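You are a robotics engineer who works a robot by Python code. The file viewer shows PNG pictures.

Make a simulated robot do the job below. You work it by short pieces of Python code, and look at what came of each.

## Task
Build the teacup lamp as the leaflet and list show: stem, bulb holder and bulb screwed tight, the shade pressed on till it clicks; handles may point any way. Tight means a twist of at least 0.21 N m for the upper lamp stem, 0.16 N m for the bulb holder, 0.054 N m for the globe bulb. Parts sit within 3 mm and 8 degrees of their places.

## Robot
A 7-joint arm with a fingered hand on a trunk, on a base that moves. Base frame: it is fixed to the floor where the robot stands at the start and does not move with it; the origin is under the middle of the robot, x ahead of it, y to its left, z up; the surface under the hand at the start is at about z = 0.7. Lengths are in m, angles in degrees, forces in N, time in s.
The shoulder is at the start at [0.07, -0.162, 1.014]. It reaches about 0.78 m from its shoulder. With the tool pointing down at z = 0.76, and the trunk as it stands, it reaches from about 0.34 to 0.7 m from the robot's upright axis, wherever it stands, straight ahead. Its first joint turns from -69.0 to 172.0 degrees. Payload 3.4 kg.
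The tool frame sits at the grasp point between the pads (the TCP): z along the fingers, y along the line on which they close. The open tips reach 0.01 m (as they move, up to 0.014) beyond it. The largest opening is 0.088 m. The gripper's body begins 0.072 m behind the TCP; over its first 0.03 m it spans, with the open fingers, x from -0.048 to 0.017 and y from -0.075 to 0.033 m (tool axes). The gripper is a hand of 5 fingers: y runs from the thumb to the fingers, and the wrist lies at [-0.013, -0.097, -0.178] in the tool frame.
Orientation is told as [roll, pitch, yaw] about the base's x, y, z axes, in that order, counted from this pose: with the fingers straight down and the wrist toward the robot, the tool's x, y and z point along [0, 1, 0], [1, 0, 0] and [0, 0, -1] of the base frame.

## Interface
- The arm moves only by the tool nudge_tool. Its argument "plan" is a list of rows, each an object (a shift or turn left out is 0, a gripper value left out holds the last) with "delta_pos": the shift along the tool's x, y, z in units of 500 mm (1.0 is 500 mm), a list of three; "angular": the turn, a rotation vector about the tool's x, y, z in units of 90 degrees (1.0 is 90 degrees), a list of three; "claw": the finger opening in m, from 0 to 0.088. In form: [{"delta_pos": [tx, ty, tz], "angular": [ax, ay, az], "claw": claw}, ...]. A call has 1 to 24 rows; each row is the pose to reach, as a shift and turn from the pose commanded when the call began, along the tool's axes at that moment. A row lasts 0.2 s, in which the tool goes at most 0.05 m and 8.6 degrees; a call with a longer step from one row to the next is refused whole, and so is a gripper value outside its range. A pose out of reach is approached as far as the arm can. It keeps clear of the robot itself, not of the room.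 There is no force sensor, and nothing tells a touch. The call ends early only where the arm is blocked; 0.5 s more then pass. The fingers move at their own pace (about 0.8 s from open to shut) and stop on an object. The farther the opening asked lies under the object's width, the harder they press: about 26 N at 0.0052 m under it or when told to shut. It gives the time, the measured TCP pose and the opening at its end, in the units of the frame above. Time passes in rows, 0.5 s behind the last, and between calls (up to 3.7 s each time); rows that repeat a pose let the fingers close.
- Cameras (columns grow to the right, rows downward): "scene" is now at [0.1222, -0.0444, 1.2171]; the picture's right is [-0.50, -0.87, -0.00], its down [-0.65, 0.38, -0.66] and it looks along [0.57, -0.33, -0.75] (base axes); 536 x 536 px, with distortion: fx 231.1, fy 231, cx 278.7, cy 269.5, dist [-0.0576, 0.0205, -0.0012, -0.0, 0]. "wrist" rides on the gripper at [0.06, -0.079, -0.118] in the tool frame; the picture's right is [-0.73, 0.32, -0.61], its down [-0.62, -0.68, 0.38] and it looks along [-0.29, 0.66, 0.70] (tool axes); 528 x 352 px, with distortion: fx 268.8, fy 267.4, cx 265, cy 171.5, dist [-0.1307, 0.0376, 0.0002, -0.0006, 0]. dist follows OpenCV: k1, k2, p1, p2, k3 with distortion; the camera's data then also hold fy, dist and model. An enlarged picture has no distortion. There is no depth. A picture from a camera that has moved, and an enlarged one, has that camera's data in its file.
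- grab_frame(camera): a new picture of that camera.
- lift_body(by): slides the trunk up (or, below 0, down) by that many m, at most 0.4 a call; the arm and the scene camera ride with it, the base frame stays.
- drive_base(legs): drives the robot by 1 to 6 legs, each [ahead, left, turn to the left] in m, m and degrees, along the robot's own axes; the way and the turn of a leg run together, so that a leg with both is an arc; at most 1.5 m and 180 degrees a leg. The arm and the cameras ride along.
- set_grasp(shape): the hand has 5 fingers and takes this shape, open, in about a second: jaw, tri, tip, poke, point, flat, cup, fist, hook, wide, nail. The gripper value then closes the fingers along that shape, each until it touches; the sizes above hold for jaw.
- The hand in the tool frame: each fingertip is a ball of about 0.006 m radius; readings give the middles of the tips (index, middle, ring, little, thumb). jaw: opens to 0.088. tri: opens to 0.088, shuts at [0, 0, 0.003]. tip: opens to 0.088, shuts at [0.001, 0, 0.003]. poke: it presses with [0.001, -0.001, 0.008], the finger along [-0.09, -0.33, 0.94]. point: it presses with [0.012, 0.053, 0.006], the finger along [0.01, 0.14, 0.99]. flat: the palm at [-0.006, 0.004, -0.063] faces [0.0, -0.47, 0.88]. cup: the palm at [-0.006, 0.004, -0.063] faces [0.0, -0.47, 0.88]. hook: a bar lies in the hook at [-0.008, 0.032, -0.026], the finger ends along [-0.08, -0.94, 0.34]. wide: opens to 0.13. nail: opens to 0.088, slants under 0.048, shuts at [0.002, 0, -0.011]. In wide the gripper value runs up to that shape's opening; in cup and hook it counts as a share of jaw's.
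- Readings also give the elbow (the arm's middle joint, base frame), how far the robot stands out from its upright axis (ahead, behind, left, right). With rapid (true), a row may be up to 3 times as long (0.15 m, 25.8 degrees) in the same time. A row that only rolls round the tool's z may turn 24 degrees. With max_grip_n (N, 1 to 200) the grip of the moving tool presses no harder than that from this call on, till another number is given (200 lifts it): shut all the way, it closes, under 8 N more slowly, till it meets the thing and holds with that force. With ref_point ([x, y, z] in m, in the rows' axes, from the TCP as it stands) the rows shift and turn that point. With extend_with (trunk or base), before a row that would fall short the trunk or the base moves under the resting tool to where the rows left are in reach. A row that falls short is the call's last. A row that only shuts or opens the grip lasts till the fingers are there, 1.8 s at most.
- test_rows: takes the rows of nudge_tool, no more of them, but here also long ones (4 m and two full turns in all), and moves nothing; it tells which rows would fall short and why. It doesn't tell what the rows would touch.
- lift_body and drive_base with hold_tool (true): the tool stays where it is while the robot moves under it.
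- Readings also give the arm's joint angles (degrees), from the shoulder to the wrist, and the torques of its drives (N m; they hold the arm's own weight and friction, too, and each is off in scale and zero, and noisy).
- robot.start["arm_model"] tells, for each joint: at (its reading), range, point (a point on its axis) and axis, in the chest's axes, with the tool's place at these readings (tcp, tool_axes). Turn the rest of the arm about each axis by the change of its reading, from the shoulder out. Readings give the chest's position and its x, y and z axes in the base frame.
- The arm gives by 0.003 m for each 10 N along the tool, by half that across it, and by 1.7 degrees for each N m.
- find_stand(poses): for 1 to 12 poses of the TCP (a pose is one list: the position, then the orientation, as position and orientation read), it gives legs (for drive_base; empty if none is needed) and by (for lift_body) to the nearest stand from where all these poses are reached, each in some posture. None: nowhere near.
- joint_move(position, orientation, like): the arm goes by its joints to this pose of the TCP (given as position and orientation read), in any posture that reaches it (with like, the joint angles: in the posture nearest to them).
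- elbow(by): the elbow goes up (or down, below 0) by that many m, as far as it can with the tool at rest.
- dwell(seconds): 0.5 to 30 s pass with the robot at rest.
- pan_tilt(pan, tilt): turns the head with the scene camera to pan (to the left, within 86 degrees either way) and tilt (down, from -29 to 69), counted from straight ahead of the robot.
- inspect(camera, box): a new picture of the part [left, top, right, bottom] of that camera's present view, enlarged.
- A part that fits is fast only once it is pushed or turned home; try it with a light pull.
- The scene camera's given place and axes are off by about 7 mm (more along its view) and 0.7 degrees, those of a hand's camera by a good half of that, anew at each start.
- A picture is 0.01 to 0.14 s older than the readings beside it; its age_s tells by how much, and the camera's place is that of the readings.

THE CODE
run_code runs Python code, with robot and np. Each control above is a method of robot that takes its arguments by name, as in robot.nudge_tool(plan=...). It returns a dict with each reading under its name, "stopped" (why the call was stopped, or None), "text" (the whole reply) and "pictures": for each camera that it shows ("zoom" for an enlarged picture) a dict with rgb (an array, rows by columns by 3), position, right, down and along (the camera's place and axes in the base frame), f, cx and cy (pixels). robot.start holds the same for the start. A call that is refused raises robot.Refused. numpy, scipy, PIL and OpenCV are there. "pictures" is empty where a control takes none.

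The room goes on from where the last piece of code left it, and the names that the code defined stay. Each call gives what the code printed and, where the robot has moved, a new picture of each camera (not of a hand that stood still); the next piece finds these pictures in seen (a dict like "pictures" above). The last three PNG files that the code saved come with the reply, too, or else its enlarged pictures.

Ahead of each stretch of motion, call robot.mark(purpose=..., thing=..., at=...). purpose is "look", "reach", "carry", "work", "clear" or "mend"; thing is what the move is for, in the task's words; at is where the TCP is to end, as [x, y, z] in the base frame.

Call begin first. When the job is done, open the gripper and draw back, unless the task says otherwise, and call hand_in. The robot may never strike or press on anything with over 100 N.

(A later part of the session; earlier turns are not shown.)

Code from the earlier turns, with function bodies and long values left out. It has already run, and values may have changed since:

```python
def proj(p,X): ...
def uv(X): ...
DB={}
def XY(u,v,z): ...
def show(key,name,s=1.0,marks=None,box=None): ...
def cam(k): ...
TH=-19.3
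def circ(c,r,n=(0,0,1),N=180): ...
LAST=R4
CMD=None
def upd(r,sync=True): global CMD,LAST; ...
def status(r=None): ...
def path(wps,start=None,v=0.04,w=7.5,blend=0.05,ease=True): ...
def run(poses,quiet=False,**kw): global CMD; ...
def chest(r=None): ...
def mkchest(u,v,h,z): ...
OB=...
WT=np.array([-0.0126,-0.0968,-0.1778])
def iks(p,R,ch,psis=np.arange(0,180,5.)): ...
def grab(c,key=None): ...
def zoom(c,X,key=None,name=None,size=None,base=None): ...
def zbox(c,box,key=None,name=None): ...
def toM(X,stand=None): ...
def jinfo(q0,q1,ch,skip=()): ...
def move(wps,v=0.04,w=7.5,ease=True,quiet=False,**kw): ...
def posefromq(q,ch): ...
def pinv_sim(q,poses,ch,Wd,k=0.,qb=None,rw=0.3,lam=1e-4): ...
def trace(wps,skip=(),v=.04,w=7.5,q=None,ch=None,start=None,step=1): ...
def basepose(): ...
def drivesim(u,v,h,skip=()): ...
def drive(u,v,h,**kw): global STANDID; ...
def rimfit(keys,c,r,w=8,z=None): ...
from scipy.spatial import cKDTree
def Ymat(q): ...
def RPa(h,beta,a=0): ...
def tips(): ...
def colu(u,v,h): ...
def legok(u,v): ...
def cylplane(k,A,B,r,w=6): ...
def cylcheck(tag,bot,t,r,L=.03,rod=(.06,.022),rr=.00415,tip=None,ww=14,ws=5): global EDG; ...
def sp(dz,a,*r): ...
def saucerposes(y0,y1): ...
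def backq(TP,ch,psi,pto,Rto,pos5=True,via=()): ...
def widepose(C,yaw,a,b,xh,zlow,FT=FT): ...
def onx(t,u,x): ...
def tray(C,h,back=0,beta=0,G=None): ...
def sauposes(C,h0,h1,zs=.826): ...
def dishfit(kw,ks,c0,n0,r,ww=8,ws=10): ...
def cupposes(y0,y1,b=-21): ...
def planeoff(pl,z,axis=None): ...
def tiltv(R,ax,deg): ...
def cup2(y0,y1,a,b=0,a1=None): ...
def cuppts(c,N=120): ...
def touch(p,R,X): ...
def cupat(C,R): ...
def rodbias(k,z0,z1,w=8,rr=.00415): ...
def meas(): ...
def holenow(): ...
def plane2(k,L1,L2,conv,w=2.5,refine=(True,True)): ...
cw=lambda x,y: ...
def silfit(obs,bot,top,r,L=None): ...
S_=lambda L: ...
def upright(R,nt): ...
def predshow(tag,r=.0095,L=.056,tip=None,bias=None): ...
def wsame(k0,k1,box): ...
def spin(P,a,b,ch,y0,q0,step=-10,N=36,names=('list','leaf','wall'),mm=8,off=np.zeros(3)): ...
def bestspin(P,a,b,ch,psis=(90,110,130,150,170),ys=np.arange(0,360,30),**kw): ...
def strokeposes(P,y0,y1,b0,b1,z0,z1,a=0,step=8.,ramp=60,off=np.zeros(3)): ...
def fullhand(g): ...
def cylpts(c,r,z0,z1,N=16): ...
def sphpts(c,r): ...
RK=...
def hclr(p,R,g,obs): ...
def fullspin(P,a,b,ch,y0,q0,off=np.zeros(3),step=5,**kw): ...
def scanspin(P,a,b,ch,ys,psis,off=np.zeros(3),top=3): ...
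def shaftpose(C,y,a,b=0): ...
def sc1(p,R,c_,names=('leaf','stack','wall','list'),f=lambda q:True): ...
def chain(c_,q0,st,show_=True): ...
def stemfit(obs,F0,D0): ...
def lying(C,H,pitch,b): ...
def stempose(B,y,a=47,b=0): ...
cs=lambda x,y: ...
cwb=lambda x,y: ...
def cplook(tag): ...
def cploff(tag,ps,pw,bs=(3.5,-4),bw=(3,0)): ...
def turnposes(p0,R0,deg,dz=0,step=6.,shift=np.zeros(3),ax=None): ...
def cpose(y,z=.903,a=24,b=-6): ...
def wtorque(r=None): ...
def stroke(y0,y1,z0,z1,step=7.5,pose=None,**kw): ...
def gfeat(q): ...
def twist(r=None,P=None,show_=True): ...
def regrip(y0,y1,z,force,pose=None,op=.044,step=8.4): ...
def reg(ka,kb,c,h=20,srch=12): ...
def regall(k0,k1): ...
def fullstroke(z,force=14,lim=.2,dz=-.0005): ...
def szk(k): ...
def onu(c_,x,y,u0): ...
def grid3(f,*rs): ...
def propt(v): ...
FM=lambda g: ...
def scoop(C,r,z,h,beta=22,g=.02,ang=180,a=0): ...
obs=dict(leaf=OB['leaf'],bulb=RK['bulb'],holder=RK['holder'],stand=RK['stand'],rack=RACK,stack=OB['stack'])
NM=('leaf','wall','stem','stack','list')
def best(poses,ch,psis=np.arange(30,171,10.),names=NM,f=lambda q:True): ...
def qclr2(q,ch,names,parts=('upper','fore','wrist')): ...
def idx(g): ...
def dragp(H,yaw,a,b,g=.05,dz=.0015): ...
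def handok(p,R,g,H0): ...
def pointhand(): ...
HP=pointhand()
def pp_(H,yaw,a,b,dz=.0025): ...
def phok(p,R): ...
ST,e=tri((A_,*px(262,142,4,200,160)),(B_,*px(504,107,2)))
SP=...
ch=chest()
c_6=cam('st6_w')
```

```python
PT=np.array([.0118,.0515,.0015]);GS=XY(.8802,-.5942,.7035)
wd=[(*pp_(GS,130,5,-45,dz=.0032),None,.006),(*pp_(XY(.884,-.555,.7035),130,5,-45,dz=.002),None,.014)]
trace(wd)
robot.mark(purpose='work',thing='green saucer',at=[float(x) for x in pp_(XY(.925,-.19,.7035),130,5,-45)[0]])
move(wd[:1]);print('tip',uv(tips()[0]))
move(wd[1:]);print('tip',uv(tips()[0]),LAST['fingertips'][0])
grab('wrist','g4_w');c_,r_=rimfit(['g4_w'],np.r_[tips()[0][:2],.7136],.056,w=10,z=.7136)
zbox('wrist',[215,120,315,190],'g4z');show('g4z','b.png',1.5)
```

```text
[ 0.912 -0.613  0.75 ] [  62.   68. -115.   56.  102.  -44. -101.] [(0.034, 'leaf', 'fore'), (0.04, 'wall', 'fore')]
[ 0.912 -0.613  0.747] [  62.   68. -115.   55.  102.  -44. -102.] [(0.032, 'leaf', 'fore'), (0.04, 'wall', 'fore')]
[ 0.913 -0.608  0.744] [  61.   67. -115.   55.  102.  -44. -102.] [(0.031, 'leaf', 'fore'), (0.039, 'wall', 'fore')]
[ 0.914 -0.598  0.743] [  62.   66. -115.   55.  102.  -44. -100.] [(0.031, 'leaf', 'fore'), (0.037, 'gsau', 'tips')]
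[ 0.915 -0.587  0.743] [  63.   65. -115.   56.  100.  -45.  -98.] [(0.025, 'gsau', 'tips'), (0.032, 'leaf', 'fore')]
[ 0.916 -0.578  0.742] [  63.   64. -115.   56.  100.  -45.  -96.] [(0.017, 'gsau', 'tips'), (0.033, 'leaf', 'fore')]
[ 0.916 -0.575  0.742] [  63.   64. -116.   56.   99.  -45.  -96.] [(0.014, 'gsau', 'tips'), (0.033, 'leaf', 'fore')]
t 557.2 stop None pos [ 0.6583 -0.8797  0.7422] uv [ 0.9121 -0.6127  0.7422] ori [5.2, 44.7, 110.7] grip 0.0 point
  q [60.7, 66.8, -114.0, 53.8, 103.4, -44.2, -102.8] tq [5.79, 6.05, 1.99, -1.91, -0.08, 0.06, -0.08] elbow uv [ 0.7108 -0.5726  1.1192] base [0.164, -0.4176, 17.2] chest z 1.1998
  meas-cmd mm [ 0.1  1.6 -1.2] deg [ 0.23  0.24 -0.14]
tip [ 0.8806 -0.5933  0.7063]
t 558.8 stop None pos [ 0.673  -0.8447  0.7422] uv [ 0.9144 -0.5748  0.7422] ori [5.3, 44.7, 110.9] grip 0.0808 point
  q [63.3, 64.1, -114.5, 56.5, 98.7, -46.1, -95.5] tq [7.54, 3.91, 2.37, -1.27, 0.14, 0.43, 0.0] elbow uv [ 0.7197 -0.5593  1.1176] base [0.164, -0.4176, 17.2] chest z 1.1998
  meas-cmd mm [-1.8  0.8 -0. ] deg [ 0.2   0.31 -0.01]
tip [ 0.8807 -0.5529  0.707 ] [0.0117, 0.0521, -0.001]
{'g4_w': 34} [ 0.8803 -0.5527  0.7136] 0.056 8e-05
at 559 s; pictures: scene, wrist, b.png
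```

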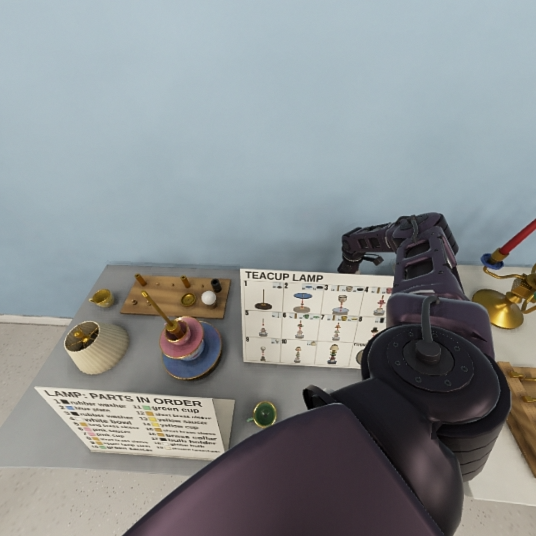

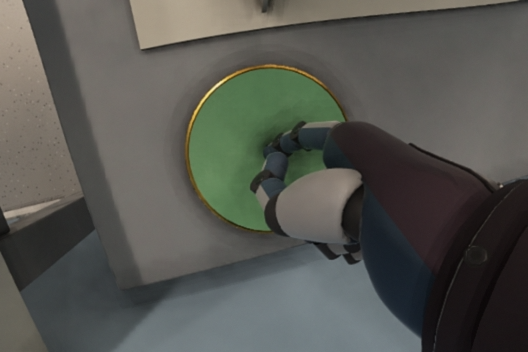

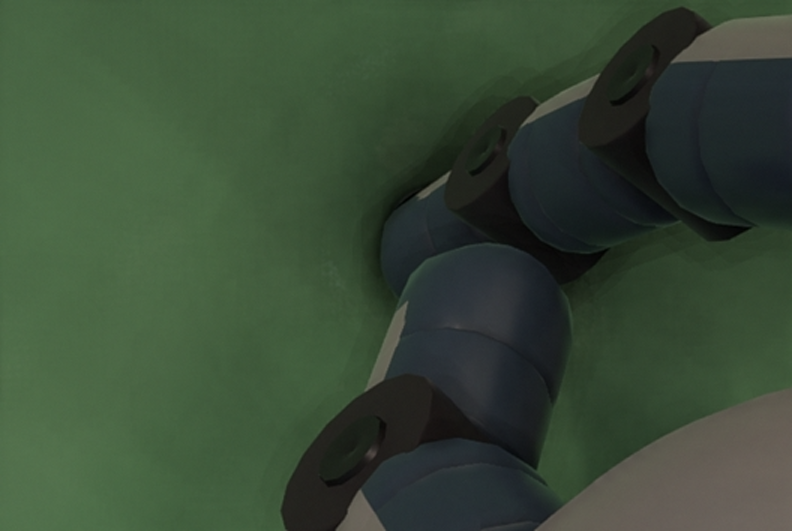

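```python
del OB['gsau']
P_,h0=basepose();b0=uv(toM(P_));print(b0,h0-TH)
c,l=drivesim(b0[0]+.002,b0[1]+.335,h0-TH);assert c>.02 and l>.03
drive(b0[0]+.002,b0[1]+.335,h0-TH)
print('tip',uv(tips()[0]),LAST['fingertips'][0])
grab('wrist','g5_w');grab('scene','g5_s');c_,r_=rimfit(['g5_w'],np.r_[tips()[0][:2],.7136],.056,w=10,z=.7136)
show('g5_w','b.png',2,marks=np.vstack([proj(cam('g5_w'),circ(c_,r_,N=24)),proj(cam('g5_w'),np.array([XY(.801,-.1997,.701),XY(.7464,-.1122,.7095),XY(.9052,-.1109,.7095)]))]))
```

```text
[ 0.2931 -0.3394  0.    ] 36.5
drive clearance (0.029, 'leaf', 'fore') legs 0.051
t 571.5 stop None pos [ 0.7895 -0.5233  0.7432] uv [ 0.9181 -0.2329  0.7432] ori [5.4, 44.7, 110.7] grip 0.0808 point
  q [63.3, 64.1, -114.4, 56.4, 98.8, -46.1, -95.5] tq [6.65, 4.0, 2.16, -0.22, 0.33, 0.14, 0.07] elbow uv [ 0.7181 -0.2164  1.1185] base [0.282, -0.0933, 17.3] chest z 1.2013
  meas-cmd mm [0. 0. 0.] deg [0. 0. 0.]
  base uv [0.2973 0.0057 0.    ] 36.6
tip [ 0.8861 -0.2112  0.7079] [0.0106, 0.0513, -0.0001]
{'g5_w': 32} [ 0.8848 -0.2096  0.7136] 0.0567 5e-05
at 572 s; pictures: scene, wrist, b.png
```

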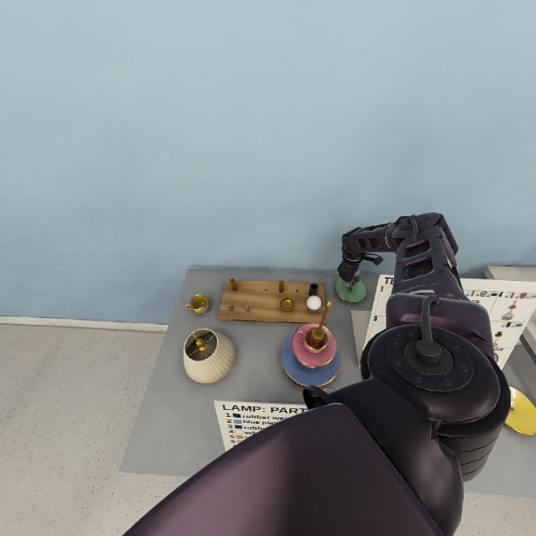

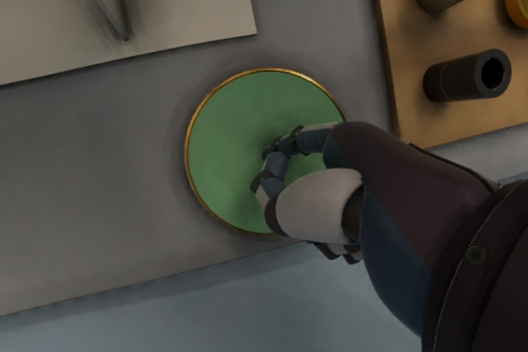

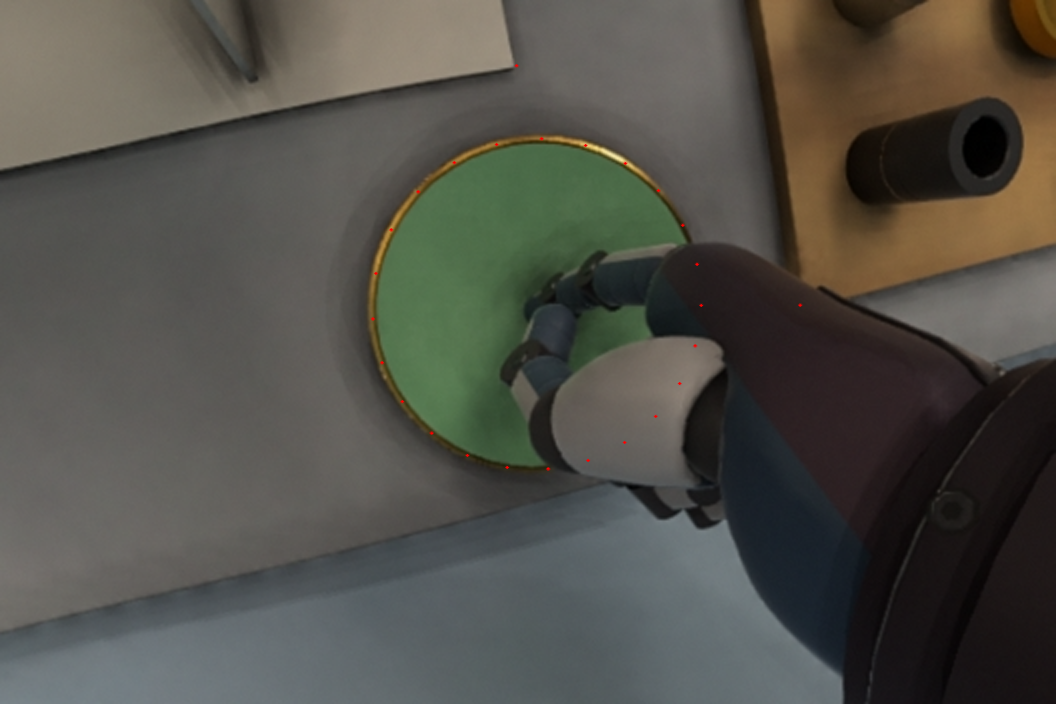

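```python
ch=chest();q0=np.array(LAST['joint angles']);print('CMD tip',uv(CMD[0]+CMD[1]@PT))
CG=XY(.922,-.192,.7035)
for a,b in ((-3,-52),(-4,-48),(0,-52)):
    p,R=pp_(CG,130,a,b,dz=.0022);print(a,b,uv(p+R@WT).round(3),phok(p,R))
wd=[(*pp_(CG,130,-4,-50,dz=.0022),None,.012)]
wu=[(wd[0][0]+XY(0,0,.015),wd[0][1],None,.012),(wd[0][0]+XY(-.02,.02,.07),wd[0][1],None,.03)]
Q=trace(wd+wu)
SB=(.26,.04,58);chB=mkchest(*SB,1.26)
CW=XY(.926,-.192,.7)
ps0,Rs0=scoop(CW,.072,.707,-24,24,ang=172)
for psi in (160,170,180):
    for ps_,q,m in iks(ps0,Rs0,chB,[psi]):
        if q[1]<88 and q[5]<0: print(psi,q.round(),round(m),round(qclr2(q,chB,NM),3))
```

```text
CMD tip [ 0.8856 -0.2128  0.7067]
-3 -52 [ 0.901 -0.143  0.934] -0.0006902436197214687
-4 -48 [ 0.909 -0.158  0.937] -0.0025034097808296282
0 -52 [ 0.909 -0.138  0.933] -0.0031067269834784625
[ 0.921 -0.231  0.743] [  63.   64. -114.   55.   99.  -45.  -96.] [(0.033, 'wall', 'fore'), (0.035, 'leaf', 'fore')]
[ 0.927 -0.226  0.744] [  63.   63. -115.   56.   97.  -44.  -96.] [(0.032, 'wall', 'wrist'), (0.036, 'leaf', 'fore')]
[ 0.937 -0.219  0.745] [  64.   63. -115.   57.   95.  -42.  -95.] [(0.029, 'wall', 'wrist'), (0.037, 'leaf', 'fore')]
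[ 0.945 -0.213  0.747] [  64.   63. -116.   57.   92.  -40.  -93.] [(0.027, 'wall', 'wrist'), (0.038, 'leaf', 'fore')]
[ 0.95  -0.209  0.753] [  66.   63. -116.   59.   90.  -39.  -92.] [(0.028, 'wall', 'wrist'), (0.041, 'leaf', 'fore')]
[ 0.948 -0.205  0.768] [  69.   66. -117.   64.   86.  -41.  -89.] [(0.028, 'wall', 'wrist'), (0.049, 'leaf', 'fore')]
[ 0.94  -0.198  0.791] [  74.   69. -117.   72.   81.  -45.  -84.] [(0.036, 'wall', 'wrist'), (0.06, 'leaf', 'fore')]
[ 0.934 -0.191  0.81 ] [  77.   72. -117.   77.   78.  -49.  -81.] [(0.041, 'wall', 'wrist'), (0.066, 'leaf', 'cam')]
[ 0.931 -0.188  0.817] [  78.   73. -117.   79.   77.  -50.  -80.] [(0.044, 'wall', 'wrist'), (0.064, 'leaf', 'cam')]
160 [ -5.  71. -70.  65.  13. -23. -31.] 58 0.024
170 [ 10.  72. -93.  65.   7. -22. -16.] 54 0.028
180 [  25.   70. -116.   65.    1.  -22.   -0.] 31 0.031
at 572 s; pictures: none, as the robot has not moved
```

```python
for a,b in ((-8,-54),(-10,-56),(-6,-58),(-12,-52)):
    p,R=pp_(CG,130,a,b,dz=.0022);Qx=pinv_sim(q0,path([(p,R,None,.012)]),ch,None)
    Pw=p+HP[:,:3]@R.T;r=np.hypot(*(Pw-CG)[:,:2].T);surf=np.where(r<.062,.7035+.0101*np.minimum(r/.056,1)**1.3,.6995)
    print(a,b,uv(p+R@WT).round(3),round(phok(p,R)+.013,3),'leaf',round(qclr2(Qx[-1],ch,('leaf',)),3),'floor',(Pw[:,2]-HP[:,3]-surf)[[6,7,8,9,10]].round(3),(Pw[:,2]-HP[:,3]-surf)[12:].min().round(3),'holder',round((cKDTree(np.vstack([RK['holder'],RK['bulb']])).query(Pw)[0]-HP[:,3]).min(),3))
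```

```text
-8 -54 [ 0.883 -0.147  0.932] 0.018 leaf 0.031 floor [0.016 0.012 0.008 0.005 0.001] 0.026 holder 0.061
-10 -56 [ 0.874 -0.145  0.93 ] 0.021 leaf 0.026 floor [0.015 0.011 0.008 0.004 0.   ] 0.027 holder 0.057
-6 -58 [ 0.878 -0.131  0.927] 0.019 leaf 0.032 floor [0.014 0.01  0.007 0.004 0.   ] 0.024 holder 0.057
-12 -52 [ 0.879 -0.162  0.934] 0.02 leaf 0.026 floor [0.016 0.013 0.009 0.005 0.001] 0.028 holder 0.062
at 572 s; pictures: none, as the robot has not moved
```

```python
CG=XY(.920,-.192,.7035)
wd=[(*pp_(CG,130,-8,-52,dz=.0027),None,.012)]
move(wd);print('tip',uv(tips()[0]))
grab('wrist','g6_w');c_,r_=rimfit(['g6_w'],np.r_[tips()[0][:2],.7136],.056,w=10,z=.7136)
robot.mark(purpose='reach',thing='green saucer',at=[float(x) for x in ps0])
wu=[(wd[0][0]+XY(0,0,.015),wd[0][1],None,.012),(wd[0][0]+XY(-.012,.025,.06),wd[0][1],None,.03)]
move(wu)
grab('wrist','g7_w');c_,r_=rimfit(['g7_w'],c_,.056,w=10,z=.7136)
show('g6_w','a.png',2);show('g7_w','b.png',2,marks=proj(cam('g7_w'),circ(c_,r_,N=24)))
```

```text
t 573.2 stop None pos [ 0.8255 -0.5054  0.7488] uv [ 0.9461 -0.2042  0.7488] ori [-7.5, 51.5, 111.0] grip 0.0 point
  q [65.8, 65.5, -116.9, 65.1, 80.7, -35.6, -85.1] tq [7.02, 4.04, 2.55, -1.04, -0.11, 0.53, 0.06] elbow uv [ 0.7169 -0.2219  1.1277] base [0.282, -0.0933, 17.3] chest z 1.2013
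  meas-cmd mm [-0.4  3.2  0.1] deg [ 0.36  0.47 -0.09]
tip [ 0.917  -0.1869  0.7067]
{'g6_w': 44} [ 0.9165 -0.1875  0.7136] 0.0564 8e-05
t 574.9 stop None pos [ 0.825  -0.4778  0.8101] uv [ 0.9366 -0.1783  0.8101] ori [-8.2, 52.0, 110.7] grip 0.0 point
  q [75.4, 73.0, -114.7, 81.6, 70.6, -47.9, -76.5] tq [7.56, 3.6, 3.55, -0.23, -0.19, -0.12, 0.0] elbow uv [ 0.71   -0.2489  1.1615] base [0.282, -0.0933, 17.3] chest z 1.2002
  meas-cmd mm [2.2 3.2 1.4] deg [ 0.04 -0.12  0.16]
{'g7_w': 49} [ 0.9175 -0.1857  0.7136] 0.0558 0.00011
at 575 s; pictures: scene, wrist, a.png, b.png
```

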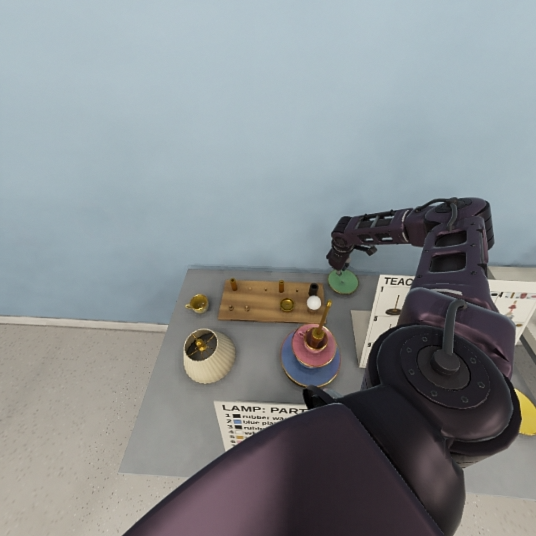

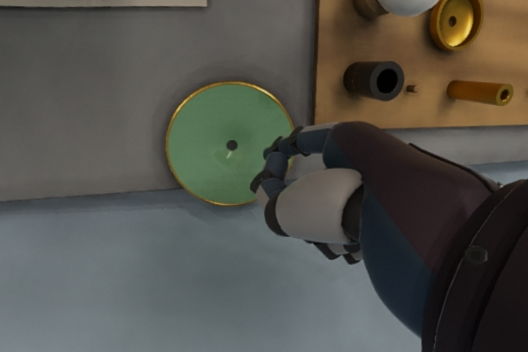

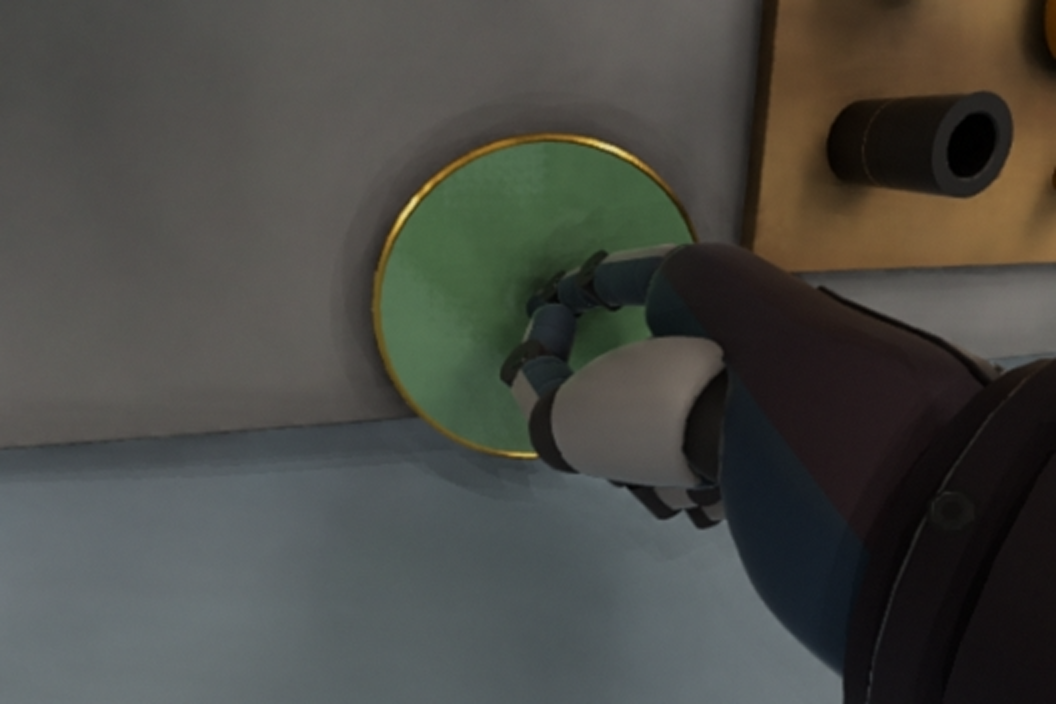

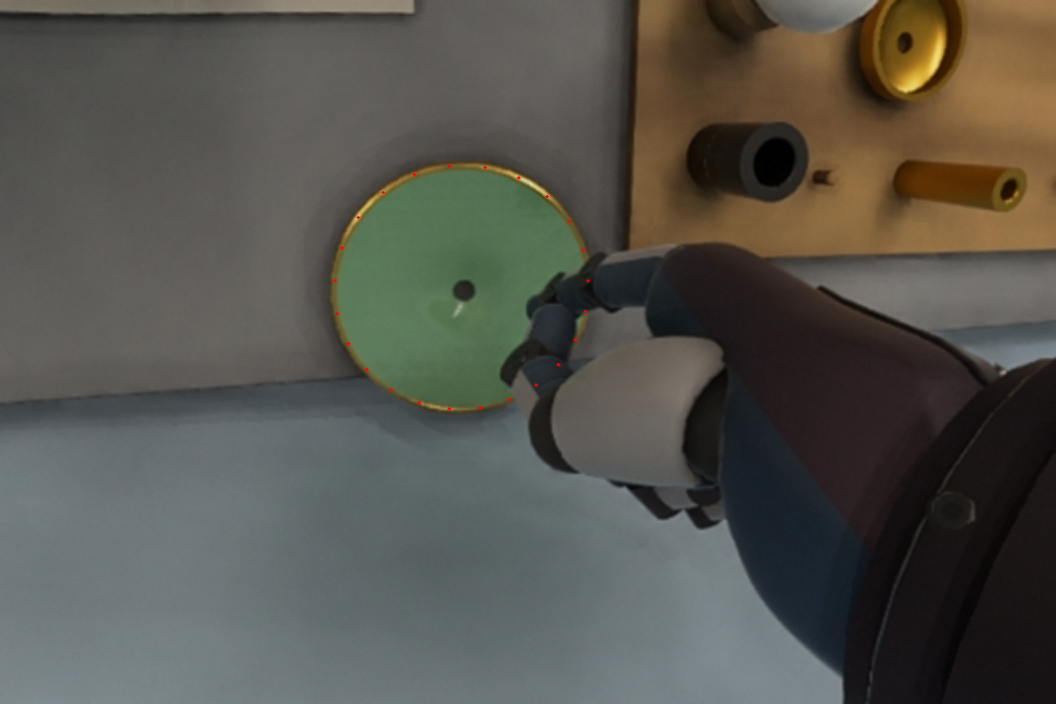

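```python
CW=XY(.9175,-.186,.7)
def fpose(du,dv,z,h,beta,g=.022): R=RPa(h,beta);return np.r_[CW[:2],z]+XY(du,dv,0)-R@FM(g),R
def mino(PB,g=.022):
    o={}
    for p,R,*_ in PB:
        for k,x in hclr(p,R,g,obs).items(): o[k]=min(o.get(k,9),x)
    return {k:round(x*1000) for k,x in o.items() if k not in('wall','floor')}
for hh,beta in ((-14,24),(-18,24),(-18,27),(-22,25)):
    PB=[fpose(-.068,-.001,.707,hh,beta),fpose(-.045,-.001,.711,hh,beta),fpose(-.02,.004,.709,hh,beta)]
    PU=[fpose(-.068+du,dv,.707+dz,hh,beta) for du,dv,dz in ((.005,.005,.02),(.02,.015,.05),(.035,.03,.08),(.04,.045,.11))]
    print(hh,beta,mino(PB),[mino([x]) for x in PU])
    for st in ((.26,.04,58),(.26,.07,58),(.24,.04,70)):
        print('    ',st,best(PB+PU[:3],mkchest(*st,1.26),psis=(160,170,180,190)))
```

```text
-14 24 {'leaf': 13, 'bulb': 39, 'holder': 40, 'stand': 45, 'rack': 18, 'stack': 61} [{'leaf': 17, 'bulb': 32, 'holder': 54, 'stand': 41, 'rack': 33, 'stack': 70}, {'leaf': 16, 'bulb': 25, 'holder': 42, 'stand': 50, 'rack': 57, 'stack': 91}, {'leaf': 13, 'bulb': 35, 'holder': 47, 'stand': 71, 'rack': 80, 'stack': 111}, {'leaf': 16, 'bulb': 55, 'holder': 69, 'stand': 97, 'rack': 103, 'stack': 126}]
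     (0.26, 0.04, 58) (np.float64(1.2), 160, np.float64(0.002), [[-19.0, 70.0, -56.0, 66.0, -4.0, -20.0, -28.0], [-18.0, 86.0, -57.0, 82.0, 11.0, -23.0, -35.0]])
     (0.26, 0.07, 58) (np.float64(3.0), 170, np.float64(0.005), [[-15.0, 71.0, -67.0, 61.0, -20.0, -17.0, -6.0], [13.0, 87.0, -95.0, 78.0, -4.0, -19.0, -15.0]])
     (0.24, 0.04, 70) (np.float64(-1.4), 180, np.float64(-0.002), [[-29.0, 67.0, -59.0, 54.0, -35.0, -15.0, 19.0], [-54.0, 84.0, -36.0, 73.0, -20.0, -16.0, 9.0]])
-18 24 {'leaf': 21, 'bulb': 34, 'holder': 34, 'stand': 41, 'rack': 15, 'stack': 58} [{'leaf': 15, 'bulb': 28, 'holder': 51, 'stand': 37, 'rack': 31, 'stack': 68}, {'leaf': 13, 'bulb': 23, 'holder': 39, 'stand': 48, 'rack': 56, 'stack': 90}, {'leaf': 11, 'bulb': 34, 'holder': 46, 'stand': 71, 'rack': 80, 'stack': 111}, {'leaf': 16, 'bulb': 55, 'holder': 68, 'stand': 97, 'rack': 103, 'stack': 126}]
     (0.26, 0.04, 58) (np.float64(5.8), 160, np.float64(0.01), [[-15.0, 71.0, -60.0, 66.0, 2.0, -22.0, -29.0], [2.0, 86.0, -77.0, 82.0, 16.0, -25.0, -35.0]])
     (0.26, 0.07, 58) (np.float64(7.5), 170, np.float64(0.013), [[-12.0, 71.0, -70.0, 61.0, -11.0, -18.0, -10.0], [33.0, 86.0, -115.0, 79.0, 3.0, -20.0, -18.0]])
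     (0.24, 0.04, 70) (np.float64(-1.1), 180, np.float64(-0.002), [[-27.0, 68.0, -62.0, 55.0, -25.0, -14.0, 13.0], [-47.0, 85.0, -43.0, 73.0, -10.0, -16.0, 5.0]])
-18 27 {'leaf': 20, 'bulb': 35, 'holder': 34, 'stand': 41, 'rack': 19, 'stack': 69} [{'leaf': 20, 'bulb': 28, 'holder': 50, 'stand': 39, 'rack': 34, 'stack': 78}, {'leaf': 18, 'bulb': 25, 'holder': 40, 'stand': 51, 'rack': 58, 'stack': 99}, {'leaf': 16, 'bulb': 38, 'holder': 48, 'stand': 75, 'rack': 80, 'stack': 119}, {'leaf': 23, 'bulb': 59, 'holder': 70, 'stand': 101, 'rack': 103, 'stack': 133}]
     (0.26, 0.04, 58) (np.float64(4.2), 160, np.float64(0.007), [[-15.0, 72.0, -60.0, 65.0, 9.0, -17.0, -35.0], [7.0, 87.0, -81.0, 80.0, 24.0, -21.0, -42.0]])
     (0.26, 0.07, 58) (np.float64(6.3), 170, np.float64(0.011), [[-11.0, 72.0, -71.0, 60.0, -9.0, -13.0, -12.0], [43.0, 87.0, -125.0, 77.0, 8.0, -15.0, -22.0]])
     (0.24, 0.04, 70) (np.float64(-2.4), 180, np.float64(-0.004), [[-27.0, 68.0, -62.0, 53.0, -33.0, -10.0, 21.0], [-49.0, 85.0, -41.0, 71.0, -13.0, -11.0, 8.0]])
-22 25 {'leaf': 20, 'bulb': 30, 'holder': 29, 'stand': 37, 'rack': 15, 'stack': 60} [{'leaf': 15, 'bulb': 25, 'holder': 47, 'stand': 34, 'rack': 31, 'stack': 71}, {'leaf': 13, 'bulb': 22, 'holder': 36, 'stand': 48, 'rack': 56, 'stack': 93}, {'leaf': 12, 'bulb': 36, 'holder': 46, 'stand': 72, 'rack': 80, 'stack': 114}, {'leaf': 20, 'bulb': 58, 'holder': 68, 'stand': 99, 'rack': 103, 'stack': 130}]
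     (0.26, 0.04, 58) (np.float64(9.2), 160, np.float64(0.015), [[-11.0, 71.0, -64.0, 66.0, 10.0, -22.0, -32.0], [24.0, 86.0, -98.0, 81.0, 23.0, -24.0, -37.0]])
     (0.26, 0.07, 58) (np.float64(11.6), 170, np.float64(0.019), [[-8.0, 72.0, -74.0, 61.0, -2.0, -17.0, -14.0], [50.0, 86.0, -132.0, 78.0, 12.0, -19.0, -21.0]])
     (0.24, 0.04, 70) (np.float64(-1.4), 190, np.float64(-0.002), [[-13.0, 70.0, -84.0, 54.0, -26.0, -14.0, 29.0], [34.0, 85.0, -132.0, 72.0, -18.0, -15.0, 26.0]])
at 575 s; pictures: none, as the robot has not moved
```

```python
def det(q,ch,names=('leaf','stem','wall')):
    return {n[:2]+'-'+p[:2]:round(qclr2(q,ch,(n,),(p,))*1000) for n in names for p in ('upper','fore','wrist') if qclr2(q,ch,(n,),(p,))<.045}
res=[]
for hh,beta in ((-20,25),(-24,25)):
  PB=[fpose(-.068,-.001,.707,hh,beta),fpose(-.02,.004,.709,hh,beta),fpose(-.045,.012,.76,hh,beta)]
  for z in (1.26,1.29):
   for u,v,h in ((.28,.08,47),(.27,.08,52),(.26,.07,58),(.26,.04,58),(.26,.0,58),(.25,.02,64),(.25,-.03,64),(.29,.07,42)):
    if colu(u,v,h)>.274 or legok(u,v)<.028: continue
    c_h=mkchest(u,v,h,z);r=best(PB,c_h,psis=(155,162,170,178,186))
    if len(r)>1: res.append((r,u,v,h,z,hh,[det(np.array(q),c_h) for q in r[3]]))
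for r in sorted(res,key=lambda x:-x[0][0])[:10]: print(r)
```

```text
((np.float64(14.6), 178, np.float64(0.024), [[6.0, 72.0, -95.0, 61.0, -6.0, -17.0, -1.0], [35.0, 81.0, -124.0, 73.0, 0.0, -18.0, -4.0]]), 0.26, 0.07, 58, 1.26, -24, [{'le-fo': 23, 'le-wr': 30, 'st-fo': 41}, {'le-fo': 35, 'le-wr': 41}])
((np.float64(14.2), 178, np.float64(0.024), [[4.0, 72.0, -92.0, 64.0, 2.0, -19.0, -4.0], [31.0, 82.0, -119.0, 74.0, 7.0, -19.0, -6.0]]), 0.25, 0.02, 64, 1.26, -24, [{'le-fo': 29, 'le-wr': 38, 'st-fo': 44}, {'le-fo': 37, 'le-wr': 44}])
((np.float64(13.7), 178, np.float64(0.023), [[20.0, 65.0, -110.0, 58.0, 12.0, -20.0, -7.0], [43.0, 73.0, -132.0, 70.0, 16.0, -21.0, -8.0]]), 0.25, -0.03, 64, 1.29, -24, [{'le-fo': 25, 'le-wr': 34}, {'le-fo': 37, 'le-wr': 45}])
((np.float64(13.5), 170, np.float64(0.022), [[14.0, 72.0, -97.0, 64.0, 2.0, -20.0, -16.0], [45.0, 80.0, -128.0, 75.0, 9.0, -21.0, -19.0]]), 0.27, 0.08, 52, 1.26, -24, [{'le-fo': 23, 'le-wr': 33}, {'le-fo': 30, 'le-wr': 38}])
((np.float64(13.5), 170, np.float64(0.022), [[24.0, 64.0, -110.0, 57.0, 3.0, -19.0, -15.0], [47.0, 71.0, -132.0, 70.0, 10.0, -22.0, -18.0]]), 0.28, 0.08, 47, 1.29, -24, [{'le-fo': 17, 'le-wr': 26}, {'le-fo': 28, 'le-wr': 37}])
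((np.float64(13.3), 170, np.float64(0.022), [[6.0, 65.0, -89.0, 55.0, 7.0, -17.0, -17.0], [22.0, 76.0, -105.0, 68.0, 13.0, -20.0, -20.0]]), 0.26, 0.04, 58, 1.29, -24, [{'le-fo': 26, 'le-wr': 36, 'st-fo': 41}, {'le-fo': 34, 'le-wr': 42}])
((np.float64(13.0), 170, np.float64(0.022), [[7.0, 72.0, -90.0, 66.0, 7.0, -21.0, -16.0], [34.0, 81.0, -117.0, 76.0, 13.0, -22.0, -19.0]]), 0.26, 0.04, 58, 1.26, -24, [{'le-fo': 25, 'le-wr': 35}, {'le-fo': 33, 'le-wr': 42}])
((np.float64(12.3), 170, np.float64(0.021), [[19.0, 65.0, -104.0, 60.0, 13.0, -22.0, -17.0], [41.0, 73.0, -125.0, 72.0, 18.0, -24.0, -18.0]]), 0.26, 0.0, 58, 1.29, -24, [{'le-fo': 21, 'le-wr': 32}, {'le-fo': 34, 'le-wr': 43}])
((np.float64(11.4), 170, np.float64(0.019), [[14.0, 72.0, -98.0, 69.0, 15.0, -25.0, -17.0], [46.0, 80.0, -129.0, 78.0, 21.0, -25.0, -19.0]]), 0.25, -0.03, 64, 1.26, -24, [{'le-fo': 19, 'le-wr': 32}, {'le-fo': 33, 'le-wr': 43}])
((np.float64(11.1), 162, np.float64(0.018), [[20.0, 71.0, -98.0, 68.0, 8.0, -23.0, -28.0], [50.0, 78.0, -127.0, 78.0, 16.0, -25.0, -31.0]]), 0.28, 0.08, 47, 1.26, -24, [{'le-fo': 20, 'le-wr': 34}, {'le-fo': 31, 'le-wr': 41}])
at 575 s; pictures: none, as the robot has not moved
```

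```python
SB=(.25,.02,64);chB=mkchest(*SB,1.26);HH=-22
P0=fpose(-.068,-.001,.7085,HH,25)
qB=[q for ps_,q,m in iks(*P0,chB,[178]) if q[1]<88 and q[5]<0][0]
back=[fpose(-.066,.002,.74,HH,33),fpose(-.052,.006,.775,HH,40)]
ps_=path(back,start=P0,v=.012,w=4,ease=False);Qb=pinv_sim(qB,ps_,chB,None)
for q,p in zip(np.vstack([qB,Qb]),[P0]+ps_): print(uv(p[0]).round(3),q.round(),det(q,chB),mino([p],.03))
qP=Qb[-1]
q0=np.array(LAST['joint angles']);print(uv(posefromq(q0,chB)[0]),det(q0,chB))
print(jinfo(q0,qP,chB))
for s in np.linspace(0,1,9):
    q=q0+(qP-q0)*s;p,R=posefromq(q,chB);print(uv(p).round(3),det(q,chB),mino([(p,R)],.088))
```

```text
[ 0.853 -0.191  0.725] [  1.  73. -90.  64.  -2. -19.  -3.] {'le-fo': 20, 'le-wr': 28} {'leaf': 20, 'bulb': 30, 'holder': 55, 'stand': 37, 'rack': 16, 'stack': 61}
[ 0.854 -0.19   0.737] [  2.  76. -91.  67.  -1. -16.  -4.] {'le-fo': 18, 'le-wr': 26} {'leaf': 19, 'bulb': 30, 'holder': 53, 'stand': 38, 'rack': 30, 'stack': 77}
[ 0.856 -0.189  0.748] [  4.  79. -92.  68.   1. -12.  -5.] {'le-fo': 15, 'le-wr': 23} {'leaf': 19, 'bulb': 28, 'holder': 52, 'stand': 44, 'rack': 42, 'stack': 89}
[ 0.858 -0.188  0.759] [  7.  81. -95.  70.   5.  -7.  -9.] {'le-fo': 13, 'le-wr': 22} {'leaf': 20, 'bulb': 30, 'holder': 51, 'stand': 52, 'rack': 53, 'stack': 96}
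[ 0.863 -0.187  0.769] [  15.   83. -104.   70.   12.   -3.  -14.] {'le-fo': 15, 'le-wr': 21} {'leaf': 21, 'bulb': 35, 'holder': 52, 'stand': 62, 'rack': 64, 'stack': 104}
[ 0.868 -0.186  0.78 ] [  35.   84. -125.   69.   15.    1.  -16.] {'le-fo': 18, 'le-wr': 24} {'leaf': 24, 'bulb': 42, 'holder': 56, 'stand': 73, 'rack': 74, 'stack': 113}
[ 0.873 -0.185  0.79 ] [  54.   85. -145.   69.    8.    5.   -7.] {'le-fo': 26, 'le-wr': 31} {'leaf': 28, 'bulb': 51, 'holder': 61, 'stand': 85, 'rack': 81, 'stack': 124}
[0.8966 0.151  0.8717] {}
(np.float64(0.055), np.float64(0.789), np.float64(0.369), (0.012, 'bulb', 'tips'))
[0.897 0.151 0.872] {} {'leaf': 280, 'bulb': 215, 'holder': 218, 'stand': 233, 'rack': 191, 'stack': 228}
[0.916 0.114 0.855] {} {'leaf': 244, 'bulb': 187, 'holder': 181, 'stand': 203, 'rack': 152, 'stack': 206}
[0.929 0.077 0.84 ] {} {'leaf': 208, 'bulb': 157, 'holder': 147, 'stand': 174, 'rack': 114, 'stack': 185}
[0.936 0.039 0.827] {} {'leaf': 172, 'bulb': 126, 'holder': 113, 'stand': 145, 'rack': 81, 'stack': 170}
[0.937 0.001 0.815] {} {'leaf': 137, 'bulb': 94, 'holder': 75, 'stand': 114, 'rack': 55, 'stack': 160}
[ 0.931 -0.04   0.804] {} {'leaf': 102, 'bulb': 62, 'holder': 34, 'stand': 84, 'rack': 43, 'stack': 145}
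[ 0.918 -0.084  0.795] {} {'leaf': 69, 'bulb': 38, 'holder': 0, 'stand': 60, 'rack': 35, 'stack': 133}
[ 0.898 -0.132  0.79 ] {} {'leaf': 43, 'bulb': 37, 'holder': 14, 'stand': 57, 'rack': 32, 'stack': 126}
[ 0.873 -0.185  0.79 ] {'le-fo': 26, 'le-wr': 31} {'leaf': 28, 'bulb': 51, 'holder': 61, 'stand': 82, 'rack': 61, 'stack': 124}
at 575 s; pictures: none, as the robot has not moved
```

```python
for SBx,HHx,be,psi in (((.25,.02,64),-24,23,180),((.25,.02,64),-24,23,186),((.255,.04,61),-24,23,183),((.25,.02,64),-27,23,183)):
    c_B=mkchest(*SBx,1.27);P0=fpose(-.068,.001,.7085,HHx,be)
    qB=[q for ps_,q,m in iks(*P0,c_B,[psi]) if q[1]<88 and q[5]<0][0]
    back=[fpose(-.064,.002,.724,HHx,be),fpose(-.02,.006,.742,HHx,be)]
    ps_=path(back,start=P0,v=.015,w=4,ease=False);Qb=pinv_sim(qB,ps_,c_B,None);print(SBx,HHx,be,psi)
    for q,p in list(zip(np.vstack([qB,Qb]),[P0]+ps_))[::2]: print('  ',uv(p[0]).round(3),q.round(),det(q,c_B),mino([p],.022))
    for dz in (.03,.06,.09):
        c2=(c_B[0]+[0,0,dz],c_B[1]);print('   up',dz,det(Qb[-1],c2),mino([posefromq(Qb[-1],c2)],.022))
```

```text
(0.25, 0.02, 64) -24 23 180
   [ 0.852 -0.188  0.725] [  7.  70. -97.  61.   1. -21.  -1.] {'le-fo': 28, 'le-wr': 35, 'st-fo': 40} {'leaf': 16, 'bulb': 26, 'holder': 52, 'stand': 33, 'rack': 12, 'stack': 52}
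   [ 0.865 -0.187  0.744] [  9.  73. -98.  64.   3. -21.  -3.] {'le-fo': 30, 'le-wr': 38} {'leaf': 17, 'bulb': 26, 'holder': 44, 'stand': 35, 'rack': 29, 'stack': 71}
   [ 0.888 -0.184  0.754] [  13.   74. -101.   61.    9.  -16.   -9.] {'le-fo': 34} {'leaf': 33, 'bulb': 34, 'holder': 30, 'stand': 47, 'rack': 38, 'stack': 92}
   up 0.03 {'le-fo': 36, 'le-wr': 43} {'leaf': 25, 'bulb': 48, 'holder': 41, 'stand': 72, 'rack': 72, 'stack': 120}
   up 0.06 {'le-fo': 37, 'le-wr': 42} {'leaf': 12, 'bulb': 63, 'holder': 66, 'stand': 95, 'rack': 99, 'stack': 135}
   up 0.09 {'le-wr': 44} {'leaf': 18, 'bulb': 84, 'holder': 93, 'stand': 121, 'rack': 128, 'stack': 151}
(0.25, 0.02, 64) -24 23 186
   [ 0.852 -0.188  0.725] [  14.   69. -110.   61.   -2.  -22.    9.] {'le-fo': 29, 'le-wr': 35, 'st-fo': 37} {'leaf': 16, 'bulb': 26, 'holder': 52, 'stand': 33, 'rack': 12, 'stack': 52}
   [ 0.865 -0.187  0.744] [  18.   73. -111.   64.   -0.  -21.    5.] {'le-fo': 31, 'le-wr': 38} {'leaf': 17, 'bulb': 26, 'holder': 44, 'stand': 35, 'rack': 29, 'stack': 71}
   [ 0.888 -0.184  0.754] [  21.   73. -113.   61.    4.  -16.    1.] {'le-fo': 36} {'leaf': 33, 'bulb': 34, 'holder': 30, 'stand': 47, 'rack': 38, 'stack': 92}
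   up 0.03 {'le-fo': 37, 'le-wr': 43} {'leaf': 25, 'bulb': 48, 'holder': 41, 'stand': 72, 'rack': 72, 'stack': 120}
   up 0.06 {'le-fo': 37, 'le-wr': 42} {'leaf': 12, 'bulb': 63, 'holder': 66, 'stand': 95, 'rack': 99, 'stack': 135}
   up 0.09 {'le-wr': 44} {'leaf': 19, 'bulb': 84, 'holder': 93, 'stand': 121, 'rack': 128, 'stack': 151}
(0.255, 0.04, 61) -24 23 183
   [ 0.852 -0.188  0.725] [  13.   69. -106.   61.   -3.  -21.    5.] {'le-fo': 28, 'le-wr': 35, 'st-fo': 38} {'leaf': 16, 'bulb': 26, 'holder': 52, 'stand': 33, 'rack': 12, 'stack': 52}
   [ 0.865 -0.187  0.744] [  16.   73. -108.   64.   -1.  -21.    1.] {'le-fo': 30, 'le-wr': 38} {'leaf': 17, 'bulb': 26, 'holder': 44, 'stand': 35, 'rack': 29, 'stack': 71}
   [ 0.888 -0.184  0.754] [  20.   73. -110.   61.    3.  -16.   -3.] {'le-fo': 35} {'leaf': 33, 'bulb': 34, 'holder': 30, 'stand': 47, 'rack': 38, 'stack': 92}
   up 0.03 {'le-fo': 37, 'le-wr': 43} {'leaf': 25, 'bulb': 48, 'holder': 41, 'stand': 72, 'rack': 72, 'stack': 120}
   up 0.06 {'le-fo': 37, 'le-wr': 42} {'leaf': 12, 'bulb': 63, 'holder': 66, 'stand': 95, 'rack': 99, 'stack': 135}
   up 0.09 {'le-wr': 44} {'leaf': 19, 'bulb': 84, 'holder': 93, 'stand': 121, 'rack': 128, 'stack': 151}
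(0.25, 0.02, 64) -27 23 183
   [ 0.852 -0.189  0.725] [  13.   69. -106.   61.    5.  -21.    2.] {'le-fo': 34, 'le-wr': 41, 'st-fo': 37} {'leaf': 15, 'bulb': 23, 'holder': 49, 'stand': 31, 'rack': 11, 'stack': 52}
   [ 0.865 -0.187  0.744] [  16.   73. -108.   64.    7.  -21.   -1.] {'le-fo': 36, 'le-wr': 44} {'leaf': 16, 'bulb': 24, 'holder': 41, 'stand': 34, 'rack': 29, 'stack': 71}
   [ 0.888 -0.185  0.754] [  20.   73. -111.   60.   13.  -16.   -7.] {'le-fo': 41} {'leaf': 32, 'bulb': 33, 'holder': 26, 'stand': 47, 'rack': 38, 'stack': 93}
   up 0.03 {'le-fo': 43} {'leaf': 24, 'bulb': 48, 'holder': 39, 'stand': 73, 'rack': 71, 'stack': 120}
   up 0.06 {'le-fo': 43} {'leaf': 11, 'bulb': 64, 'holder': 64, 'stand': 96, 'rack': 99, 'stack': 136}
   up 0.09 {} {'leaf': 17, 'bulb': 85, 'holder': 92, 'stand': 122, 'rack': 128, 'stack': 152}
at 575 s; pictures: none, as the robot has not moved
```

```python
HH,BE=-25,24;chB=mkchest(*SB,1.27);P0=fpose(-.068,.001,.7085,HH,BE)
qB=[q for ps_,q,m in iks(*P0,chB,[182]) if q[1]<88 and q[5]<0][0]
back=[fpose(-.064,.002,.724,HH,BE),fpose(-.004,.008,.742,HH,BE)]
qP=pinv_sim(qB,path(back,start=P0,v=.015,w=4,ease=False),chB,None)[-1];print(qP.round())
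c2=mkchest(*SB,1.31);q0=np.array(LAST['joint angles']);print(jinfo(q0,qP,c2))
ok=True
for s in np.linspace(0,1,11):
    q=q0+(qP-q0)*s;p,R=posefromq(q,c2);m=mino([(p,R)],.088);print(uv(p).round(3),det(q,c2),m,round(hclr(p,R,.088,obs)['wall']+.01,3))
```

```text
[  23.   71. -116.   52.   19.   -8.  -12.]
(np.float64(0.041), np.float64(0.799), np.float64(0.367), (0.032, 'leaf', 'cam'))
[0.897 0.151 0.922] {} {'leaf': 293, 'bulb': 234, 'holder': 239, 'stand': 256, 'rack': 225, 'stack': 245} 0.052
[0.91  0.122 0.9  ] {} {'leaf': 265, 'bulb': 206, 'holder': 205, 'stand': 227, 'rack': 189, 'stack': 230} 0.042
[0.92  0.091 0.881] {} {'leaf': 236, 'bulb': 179, 'holder': 171, 'stand': 199, 'rack': 154, 'stack': 215} 0.034
[0.928 0.06  0.864] {} {'leaf': 206, 'bulb': 153, 'holder': 139, 'stand': 172, 'rack': 121, 'stack': 196} 0.029
[0.934 0.028 0.849] {} {'leaf': 177, 'bulb': 126, 'holder': 108, 'stand': 147, 'rack': 93, 'stack': 179} 0.025
[ 0.937 -0.005  0.835] {} {'leaf': 148, 'bulb': 102, 'holder': 78, 'stand': 122, 'rack': 74, 'stack': 167} 0.023
[ 0.938 -0.038  0.824] {} {'leaf': 119, 'bulb': 79, 'holder': 49, 'stand': 102, 'rack': 62, 'stack': 156} 0.023
[ 0.936 -0.072  0.814] {} {'leaf': 91, 'bulb': 62, 'holder': 26, 'stand': 87, 'rack': 53, 'stack': 145} 0.025
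[ 0.932 -0.108  0.807] {} {'leaf': 66, 'bulb': 54, 'holder': 19, 'stand': 80, 'rack': 44, 'stack': 138} 0.029
[ 0.925 -0.144  0.801] {} {'leaf': 45, 'bulb': 57, 'holder': 31, 'stand': 85, 'rack': 42, 'stack': 136} 0.034
[ 0.916 -0.182  0.799] {} {'leaf': 35, 'bulb': 63, 'holder': 47, 'stand': 88, 'rack': 60, 'stack': 140} 0.042
at 575 s; pictures: none, as the robot has not moved
```

```python
upd(robot.set_grasp(shape='tri'),False)
run([(CMD[0]+XY(-.004,.003,.006)*s,CMD[1],.022) for s in (.3,.7,1)],quiet=True)
upd(robot.lift_body(by=1.31-LAST['chest position'][2]),False);status()
c,l=drivesim(*SB);assert c>.02 and l>.03
drive(*SB)
ch=chest();q0=np.array(LAST['joint angles']);chB=(np.r_[ch[0][:2],1.27],ch[1])
grab('scene','g8_s');zoom('scene',XY(.85,-.13,.72),'g8_sz',base=DB['g8_s'],size=100)
show('g8_sz','a.png',1.5,marks=np.vstack([proj(cam('g8_sz'),circ(CW+[0,0,.0136],.056,N=18)),proj(cam('g8_sz'),np.array([XY(.7464,-.1122,.7095),XY(.9052,-.1109,.7095),XY(.7596,-.1991,.963),ST]))]))
```

```text
t 579.0 stop None pos [ 0.8202 -0.4754  0.9228] uv [ 0.9312 -0.1776  0.9228] ori [-8.1, 52.0, 110.7] grip 0.0206 tri
  q [76.6, 73.4, -116.0, 83.6, 69.5, -48.3, -74.6] tq [7.23, 3.5, 3.65, -0.23, -0.18, -0.09, -0.01] elbow uv [ 0.7073 -0.2517  1.2752] base [0.282, -0.0933, 17.3] chest z 1.3132
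  meas-cmd mm [  0.1   1.5 108.1] deg [ 0.02 -0.06  0.08]
drive clearance (0.038, 'wall', 'tips') legs 0.101
t 584.5 stop stopped in leg 1: the robot was blocked (the scanner: something stands in the base's way); the commanded pose is now the measured one pos [ 0.8652 -0.3642  0.9243] uv [ 0.9369 -0.0578  0.9243] ori [-8.1, 51.9, 120.4] grip 0.0206 tri
  q [76.7, 73.4, -116.0, 83.6, 69.5, -48.4, -74.6] tq [6.89, 2.89, 3.58, -0.22, -0.15, -0.01, -0.01] elbow uv [ 0.731  -0.1683  1.2759] base [0.2721, -0.0798, 26.7] chest z 1.313
  meas-cmd mm [0. 0. 0.] deg [0. 0. 0.]
  base uv [0.2835 0.0152 0.    ] 46.0
at 585 s; pictures: scene, wrist, a.png
```

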